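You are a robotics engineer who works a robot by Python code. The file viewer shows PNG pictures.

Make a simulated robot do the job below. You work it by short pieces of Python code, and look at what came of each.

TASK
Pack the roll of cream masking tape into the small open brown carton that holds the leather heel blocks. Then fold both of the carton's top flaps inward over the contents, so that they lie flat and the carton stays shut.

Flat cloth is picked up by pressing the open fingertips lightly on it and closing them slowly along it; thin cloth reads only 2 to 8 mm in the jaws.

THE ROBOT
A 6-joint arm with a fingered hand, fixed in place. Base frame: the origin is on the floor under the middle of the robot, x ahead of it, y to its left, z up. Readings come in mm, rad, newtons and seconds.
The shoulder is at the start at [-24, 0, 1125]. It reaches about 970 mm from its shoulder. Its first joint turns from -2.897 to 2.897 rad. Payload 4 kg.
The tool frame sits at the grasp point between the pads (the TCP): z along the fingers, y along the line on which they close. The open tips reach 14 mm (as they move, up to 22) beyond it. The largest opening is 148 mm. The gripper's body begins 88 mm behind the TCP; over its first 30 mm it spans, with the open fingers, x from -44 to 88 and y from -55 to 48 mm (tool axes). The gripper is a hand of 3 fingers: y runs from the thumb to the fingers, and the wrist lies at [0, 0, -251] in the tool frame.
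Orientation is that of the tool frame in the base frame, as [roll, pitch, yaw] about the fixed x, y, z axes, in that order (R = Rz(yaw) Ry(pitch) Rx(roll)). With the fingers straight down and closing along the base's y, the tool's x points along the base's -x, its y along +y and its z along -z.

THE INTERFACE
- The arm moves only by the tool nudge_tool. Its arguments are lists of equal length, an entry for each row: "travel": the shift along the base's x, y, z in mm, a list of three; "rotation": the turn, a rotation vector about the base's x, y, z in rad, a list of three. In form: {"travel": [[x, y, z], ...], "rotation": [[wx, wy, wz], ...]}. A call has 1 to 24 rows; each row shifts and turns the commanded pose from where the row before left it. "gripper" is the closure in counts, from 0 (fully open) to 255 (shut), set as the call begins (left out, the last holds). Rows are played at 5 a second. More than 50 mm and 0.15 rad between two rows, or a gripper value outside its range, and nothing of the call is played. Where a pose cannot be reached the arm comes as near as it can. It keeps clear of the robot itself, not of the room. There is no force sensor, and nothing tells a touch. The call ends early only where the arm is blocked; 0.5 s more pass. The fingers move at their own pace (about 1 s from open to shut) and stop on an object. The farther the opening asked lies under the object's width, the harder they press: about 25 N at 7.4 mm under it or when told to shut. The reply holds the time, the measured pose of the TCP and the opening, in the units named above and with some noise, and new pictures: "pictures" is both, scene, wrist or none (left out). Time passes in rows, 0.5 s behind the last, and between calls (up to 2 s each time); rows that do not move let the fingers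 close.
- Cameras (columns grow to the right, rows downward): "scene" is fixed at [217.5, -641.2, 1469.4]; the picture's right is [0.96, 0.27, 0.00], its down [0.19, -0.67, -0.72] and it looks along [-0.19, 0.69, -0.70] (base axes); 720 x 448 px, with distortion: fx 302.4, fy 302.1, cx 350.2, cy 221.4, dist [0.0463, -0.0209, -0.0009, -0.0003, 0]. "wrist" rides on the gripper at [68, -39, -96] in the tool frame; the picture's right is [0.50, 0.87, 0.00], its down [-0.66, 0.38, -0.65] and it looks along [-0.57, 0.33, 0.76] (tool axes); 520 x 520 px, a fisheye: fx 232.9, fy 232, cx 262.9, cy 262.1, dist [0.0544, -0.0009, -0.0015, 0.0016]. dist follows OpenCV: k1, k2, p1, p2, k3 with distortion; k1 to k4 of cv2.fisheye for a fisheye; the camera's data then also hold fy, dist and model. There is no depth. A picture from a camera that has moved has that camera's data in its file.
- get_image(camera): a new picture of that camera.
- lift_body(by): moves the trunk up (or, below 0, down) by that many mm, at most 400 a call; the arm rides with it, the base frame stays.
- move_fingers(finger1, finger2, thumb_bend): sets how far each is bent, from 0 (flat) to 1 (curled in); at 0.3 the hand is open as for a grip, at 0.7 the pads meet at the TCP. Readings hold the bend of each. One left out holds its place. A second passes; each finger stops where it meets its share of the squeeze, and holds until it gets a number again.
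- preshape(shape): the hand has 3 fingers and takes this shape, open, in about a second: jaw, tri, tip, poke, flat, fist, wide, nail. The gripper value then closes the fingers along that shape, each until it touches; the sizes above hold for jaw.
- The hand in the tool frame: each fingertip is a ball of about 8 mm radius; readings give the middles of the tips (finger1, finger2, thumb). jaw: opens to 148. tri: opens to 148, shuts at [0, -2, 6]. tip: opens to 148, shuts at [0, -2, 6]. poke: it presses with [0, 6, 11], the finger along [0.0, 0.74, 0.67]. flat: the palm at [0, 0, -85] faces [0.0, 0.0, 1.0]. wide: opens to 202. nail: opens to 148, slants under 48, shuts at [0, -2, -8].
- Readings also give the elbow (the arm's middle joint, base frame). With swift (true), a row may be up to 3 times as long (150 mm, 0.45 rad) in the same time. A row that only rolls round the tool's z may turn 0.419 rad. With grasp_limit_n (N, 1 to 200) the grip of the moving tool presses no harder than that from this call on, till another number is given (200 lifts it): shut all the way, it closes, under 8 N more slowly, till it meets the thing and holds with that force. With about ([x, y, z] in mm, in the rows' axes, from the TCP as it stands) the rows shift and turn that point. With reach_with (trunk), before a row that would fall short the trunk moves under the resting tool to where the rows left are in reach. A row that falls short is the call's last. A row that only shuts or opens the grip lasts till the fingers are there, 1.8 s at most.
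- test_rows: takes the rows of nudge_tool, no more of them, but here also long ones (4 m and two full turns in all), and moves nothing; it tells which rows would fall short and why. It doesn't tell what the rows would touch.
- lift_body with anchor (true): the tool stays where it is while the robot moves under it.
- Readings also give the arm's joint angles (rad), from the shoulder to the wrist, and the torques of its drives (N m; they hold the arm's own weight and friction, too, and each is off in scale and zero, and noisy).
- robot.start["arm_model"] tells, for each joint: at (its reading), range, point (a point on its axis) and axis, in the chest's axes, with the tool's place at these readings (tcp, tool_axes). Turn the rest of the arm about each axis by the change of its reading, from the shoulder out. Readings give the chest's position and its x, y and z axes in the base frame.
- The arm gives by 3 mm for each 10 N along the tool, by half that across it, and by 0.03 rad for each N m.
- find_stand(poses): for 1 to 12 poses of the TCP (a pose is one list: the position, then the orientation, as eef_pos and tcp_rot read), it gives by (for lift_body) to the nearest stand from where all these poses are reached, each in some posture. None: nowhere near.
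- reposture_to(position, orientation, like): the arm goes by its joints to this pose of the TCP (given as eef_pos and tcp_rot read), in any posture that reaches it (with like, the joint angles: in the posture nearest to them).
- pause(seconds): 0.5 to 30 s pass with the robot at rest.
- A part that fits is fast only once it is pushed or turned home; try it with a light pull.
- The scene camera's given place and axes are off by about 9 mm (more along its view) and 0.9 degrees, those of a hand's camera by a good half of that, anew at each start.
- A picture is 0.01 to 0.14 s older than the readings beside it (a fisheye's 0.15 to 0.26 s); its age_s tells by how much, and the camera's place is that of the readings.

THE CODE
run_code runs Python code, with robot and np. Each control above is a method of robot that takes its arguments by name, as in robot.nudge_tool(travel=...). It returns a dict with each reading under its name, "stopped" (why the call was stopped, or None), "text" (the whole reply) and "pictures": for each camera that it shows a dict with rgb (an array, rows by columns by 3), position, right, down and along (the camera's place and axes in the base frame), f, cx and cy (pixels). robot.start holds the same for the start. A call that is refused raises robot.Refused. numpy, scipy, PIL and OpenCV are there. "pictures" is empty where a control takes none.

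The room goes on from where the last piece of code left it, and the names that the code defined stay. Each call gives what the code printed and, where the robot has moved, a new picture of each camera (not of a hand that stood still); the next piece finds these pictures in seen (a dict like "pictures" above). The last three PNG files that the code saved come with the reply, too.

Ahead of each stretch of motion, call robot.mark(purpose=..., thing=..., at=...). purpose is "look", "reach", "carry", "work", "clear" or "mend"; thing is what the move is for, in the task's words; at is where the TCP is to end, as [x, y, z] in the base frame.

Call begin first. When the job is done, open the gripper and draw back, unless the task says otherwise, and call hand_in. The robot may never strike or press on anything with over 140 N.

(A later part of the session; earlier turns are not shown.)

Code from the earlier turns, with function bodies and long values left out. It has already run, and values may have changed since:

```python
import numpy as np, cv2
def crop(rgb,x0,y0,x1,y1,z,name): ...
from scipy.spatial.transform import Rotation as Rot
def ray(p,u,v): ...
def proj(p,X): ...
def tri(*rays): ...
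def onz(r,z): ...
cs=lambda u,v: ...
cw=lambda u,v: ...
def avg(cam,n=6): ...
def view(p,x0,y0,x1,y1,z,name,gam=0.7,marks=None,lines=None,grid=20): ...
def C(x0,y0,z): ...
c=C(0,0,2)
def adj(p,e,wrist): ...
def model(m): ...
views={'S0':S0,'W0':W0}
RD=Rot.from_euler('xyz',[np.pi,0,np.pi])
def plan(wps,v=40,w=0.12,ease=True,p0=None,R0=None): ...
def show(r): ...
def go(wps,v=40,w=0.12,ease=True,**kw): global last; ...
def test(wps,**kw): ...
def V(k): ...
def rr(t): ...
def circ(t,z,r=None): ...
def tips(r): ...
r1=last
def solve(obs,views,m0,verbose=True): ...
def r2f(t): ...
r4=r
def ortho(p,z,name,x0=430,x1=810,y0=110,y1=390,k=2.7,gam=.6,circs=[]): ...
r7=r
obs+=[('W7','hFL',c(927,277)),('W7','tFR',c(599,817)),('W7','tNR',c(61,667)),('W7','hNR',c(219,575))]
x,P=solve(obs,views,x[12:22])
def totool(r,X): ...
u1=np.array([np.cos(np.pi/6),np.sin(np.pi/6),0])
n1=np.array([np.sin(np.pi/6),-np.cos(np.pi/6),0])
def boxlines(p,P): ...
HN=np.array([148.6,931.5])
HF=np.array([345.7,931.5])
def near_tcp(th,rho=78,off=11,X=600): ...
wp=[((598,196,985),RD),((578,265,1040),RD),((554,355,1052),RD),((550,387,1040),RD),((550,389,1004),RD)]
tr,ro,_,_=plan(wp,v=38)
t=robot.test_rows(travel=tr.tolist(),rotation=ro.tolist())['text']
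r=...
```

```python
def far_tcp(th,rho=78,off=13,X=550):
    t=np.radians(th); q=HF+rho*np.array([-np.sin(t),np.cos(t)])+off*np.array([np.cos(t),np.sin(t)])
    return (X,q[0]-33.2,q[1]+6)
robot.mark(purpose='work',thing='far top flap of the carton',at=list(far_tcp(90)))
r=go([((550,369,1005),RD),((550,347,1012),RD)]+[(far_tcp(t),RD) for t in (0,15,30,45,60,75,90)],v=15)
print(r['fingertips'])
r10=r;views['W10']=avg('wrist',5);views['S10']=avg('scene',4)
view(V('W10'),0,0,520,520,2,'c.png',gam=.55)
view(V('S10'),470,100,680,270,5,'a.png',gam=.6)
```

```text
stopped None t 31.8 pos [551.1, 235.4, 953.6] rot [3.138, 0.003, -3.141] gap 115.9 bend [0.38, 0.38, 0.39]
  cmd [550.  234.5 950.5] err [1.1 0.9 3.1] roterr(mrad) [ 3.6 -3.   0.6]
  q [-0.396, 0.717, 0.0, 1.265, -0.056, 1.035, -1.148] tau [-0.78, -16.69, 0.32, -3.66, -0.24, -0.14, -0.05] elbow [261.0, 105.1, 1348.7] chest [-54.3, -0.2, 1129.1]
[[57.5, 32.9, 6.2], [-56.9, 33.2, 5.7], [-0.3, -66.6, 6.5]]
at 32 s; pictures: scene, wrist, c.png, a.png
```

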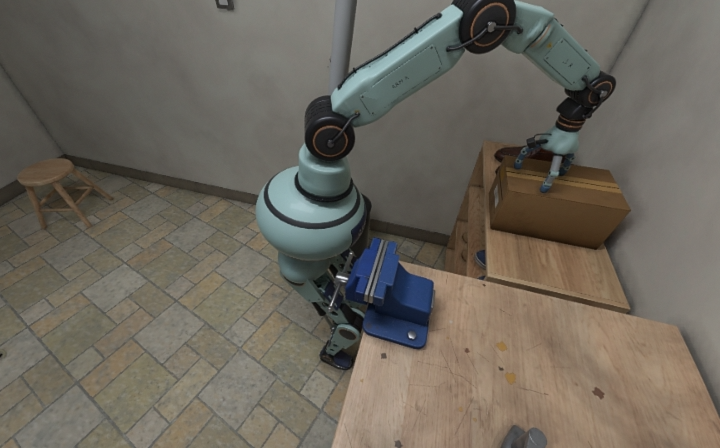

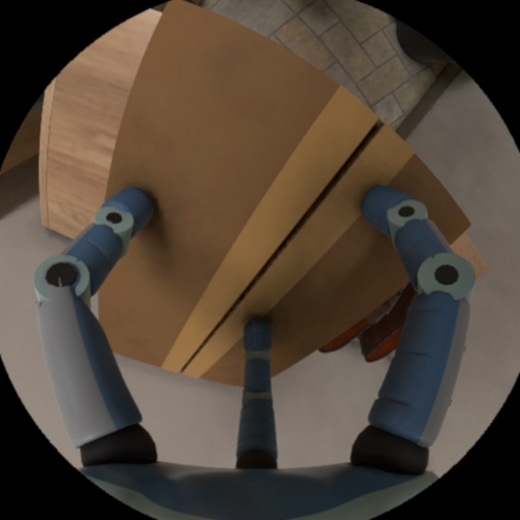

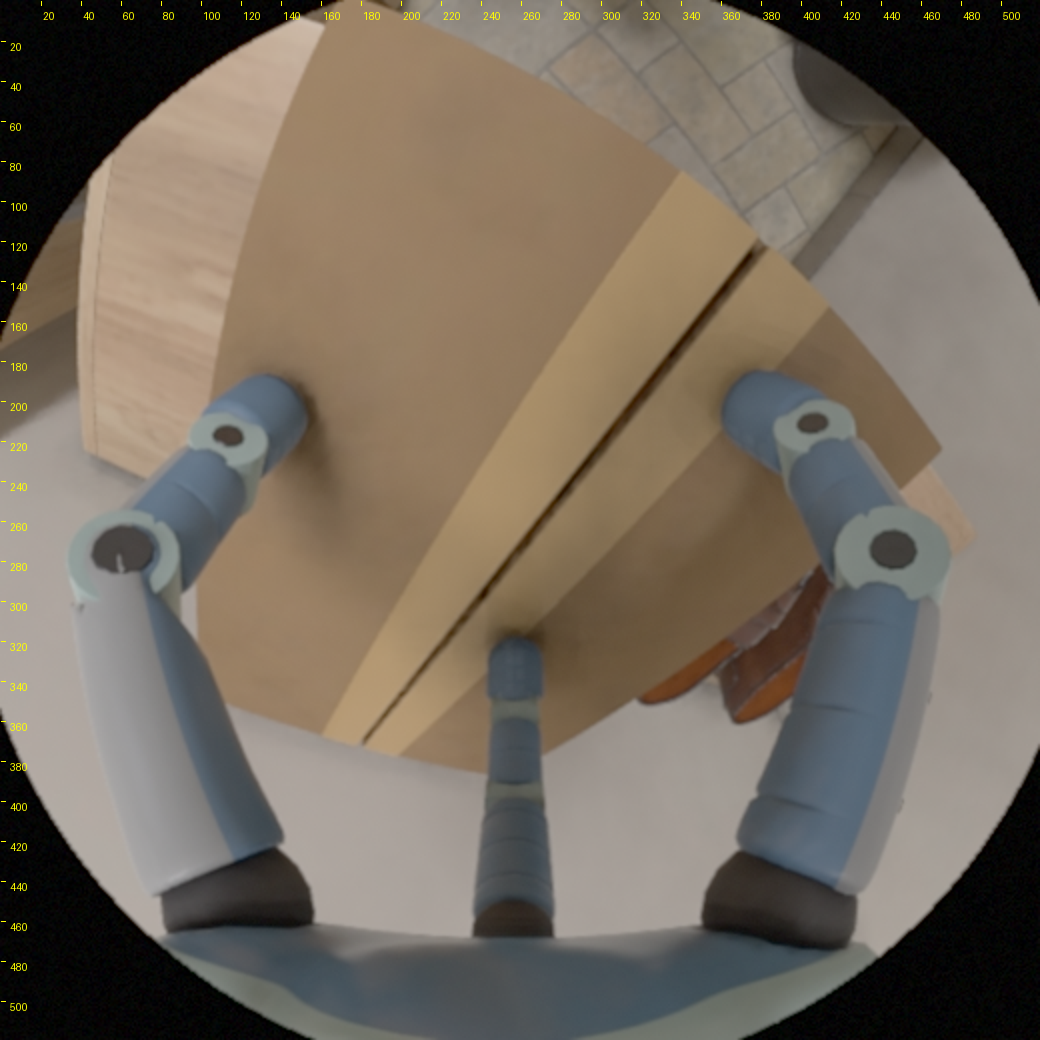

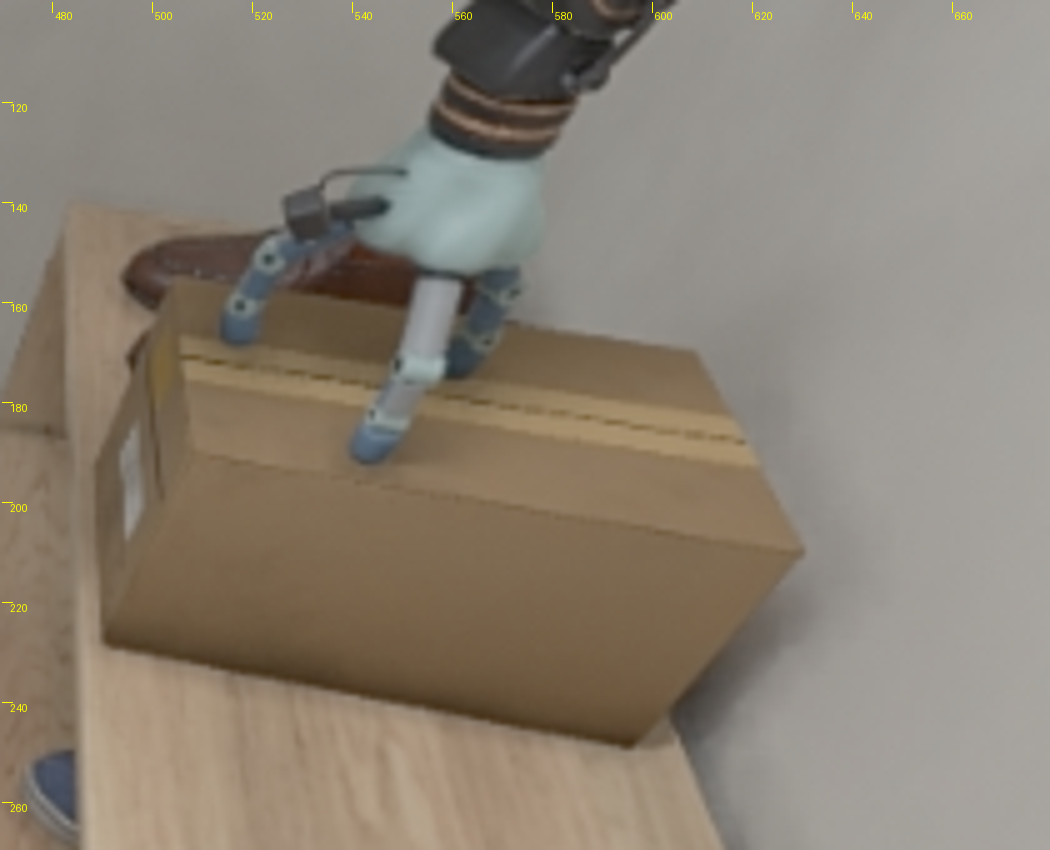

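```python
robot.mark(purpose='clear',thing='carton',at=[490,150,1120])
r=go([((550,234,990),RD),((490,150,1120),RD)],v=40,gripper=0)
views['S11']=avg('scene',4)
r=robot.pause(seconds=4)
views['W12']=avg('wrist',5);views['S12']=avg('scene',4)
view(V('W12'),0,0,520,520,2,'c.png',gam=.55)
view(V('S12'),470,100,680,270,5,'a.png',gam=.6)
for k in ['S10','S11']:
    d=np.abs(views['S12']['rgb']-views[k]['rgb'])[160:215,585:635].mean(2); print(k,d.mean(),d.max())
```

```text
stopped None t 33.7 pos [490.9, 149.9, 1120.1] rot [3.139, 0.003, 3.14] gap 148.1 bend [0.29, 0.3, 0.3]
  cmd [ 490.  150. 1120.] err [ 0.9 -0.1  0.1] roterr(mrad) [ 2.6 -3.  -1.6]
  q [-0.305, 0.321, 0.0, 1.452, -0.042, 1.239, -1.253] tau [-0.7, -15.68, 0.08, -7.4, -0.25, 0.04, 0.1] elbow [165.4, 45.5, 1446.5] chest [-53.9, 0.0, 1129.0]
S10 5.346393939393939 16.083333333333332
S11 0.47548484848484845 2.0
at 38 s; pictures: scene, wrist, c.png, a.png
```

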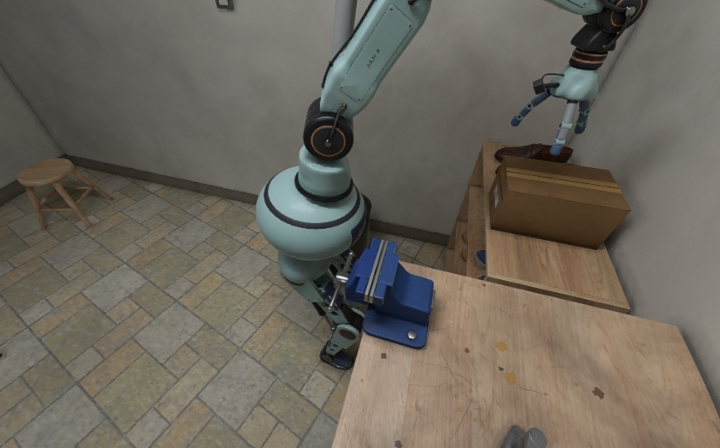

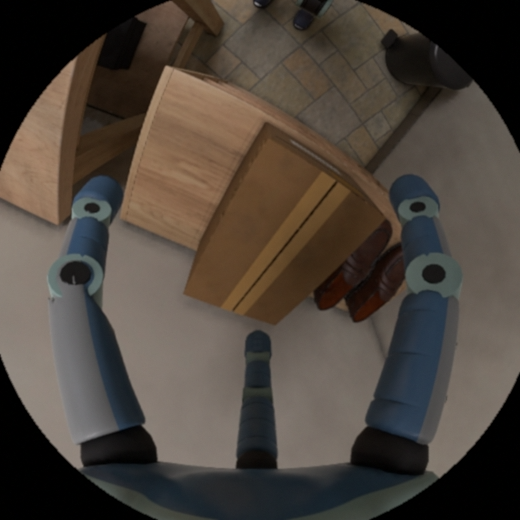

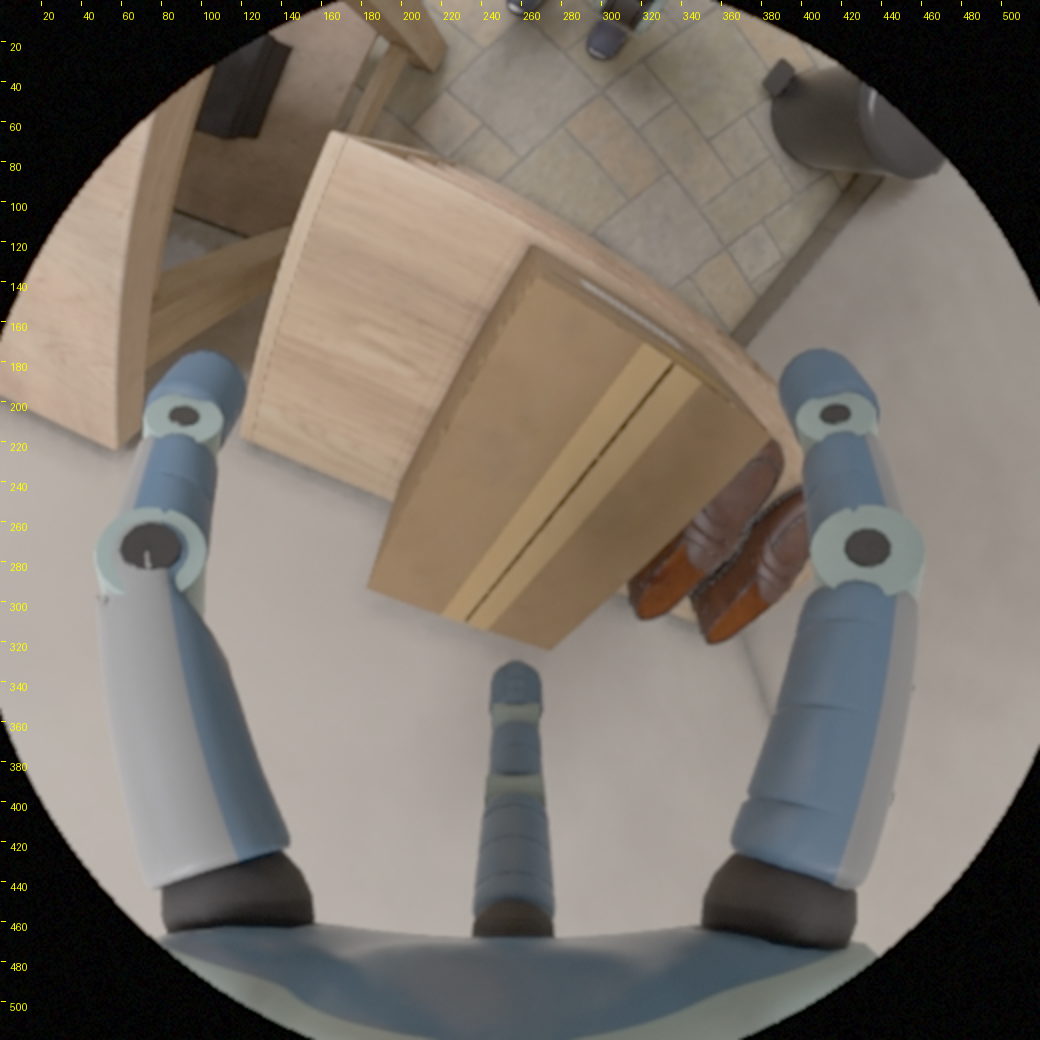

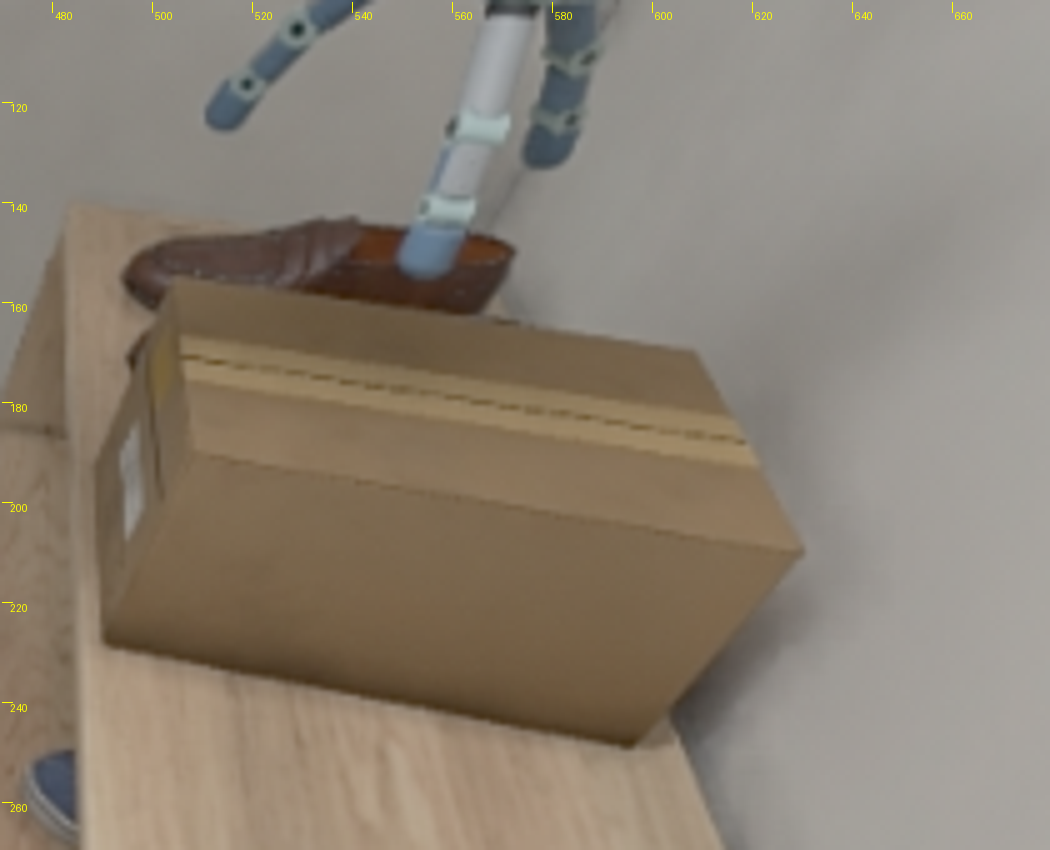

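Request:
hand_in()

```text
Handed in.
```

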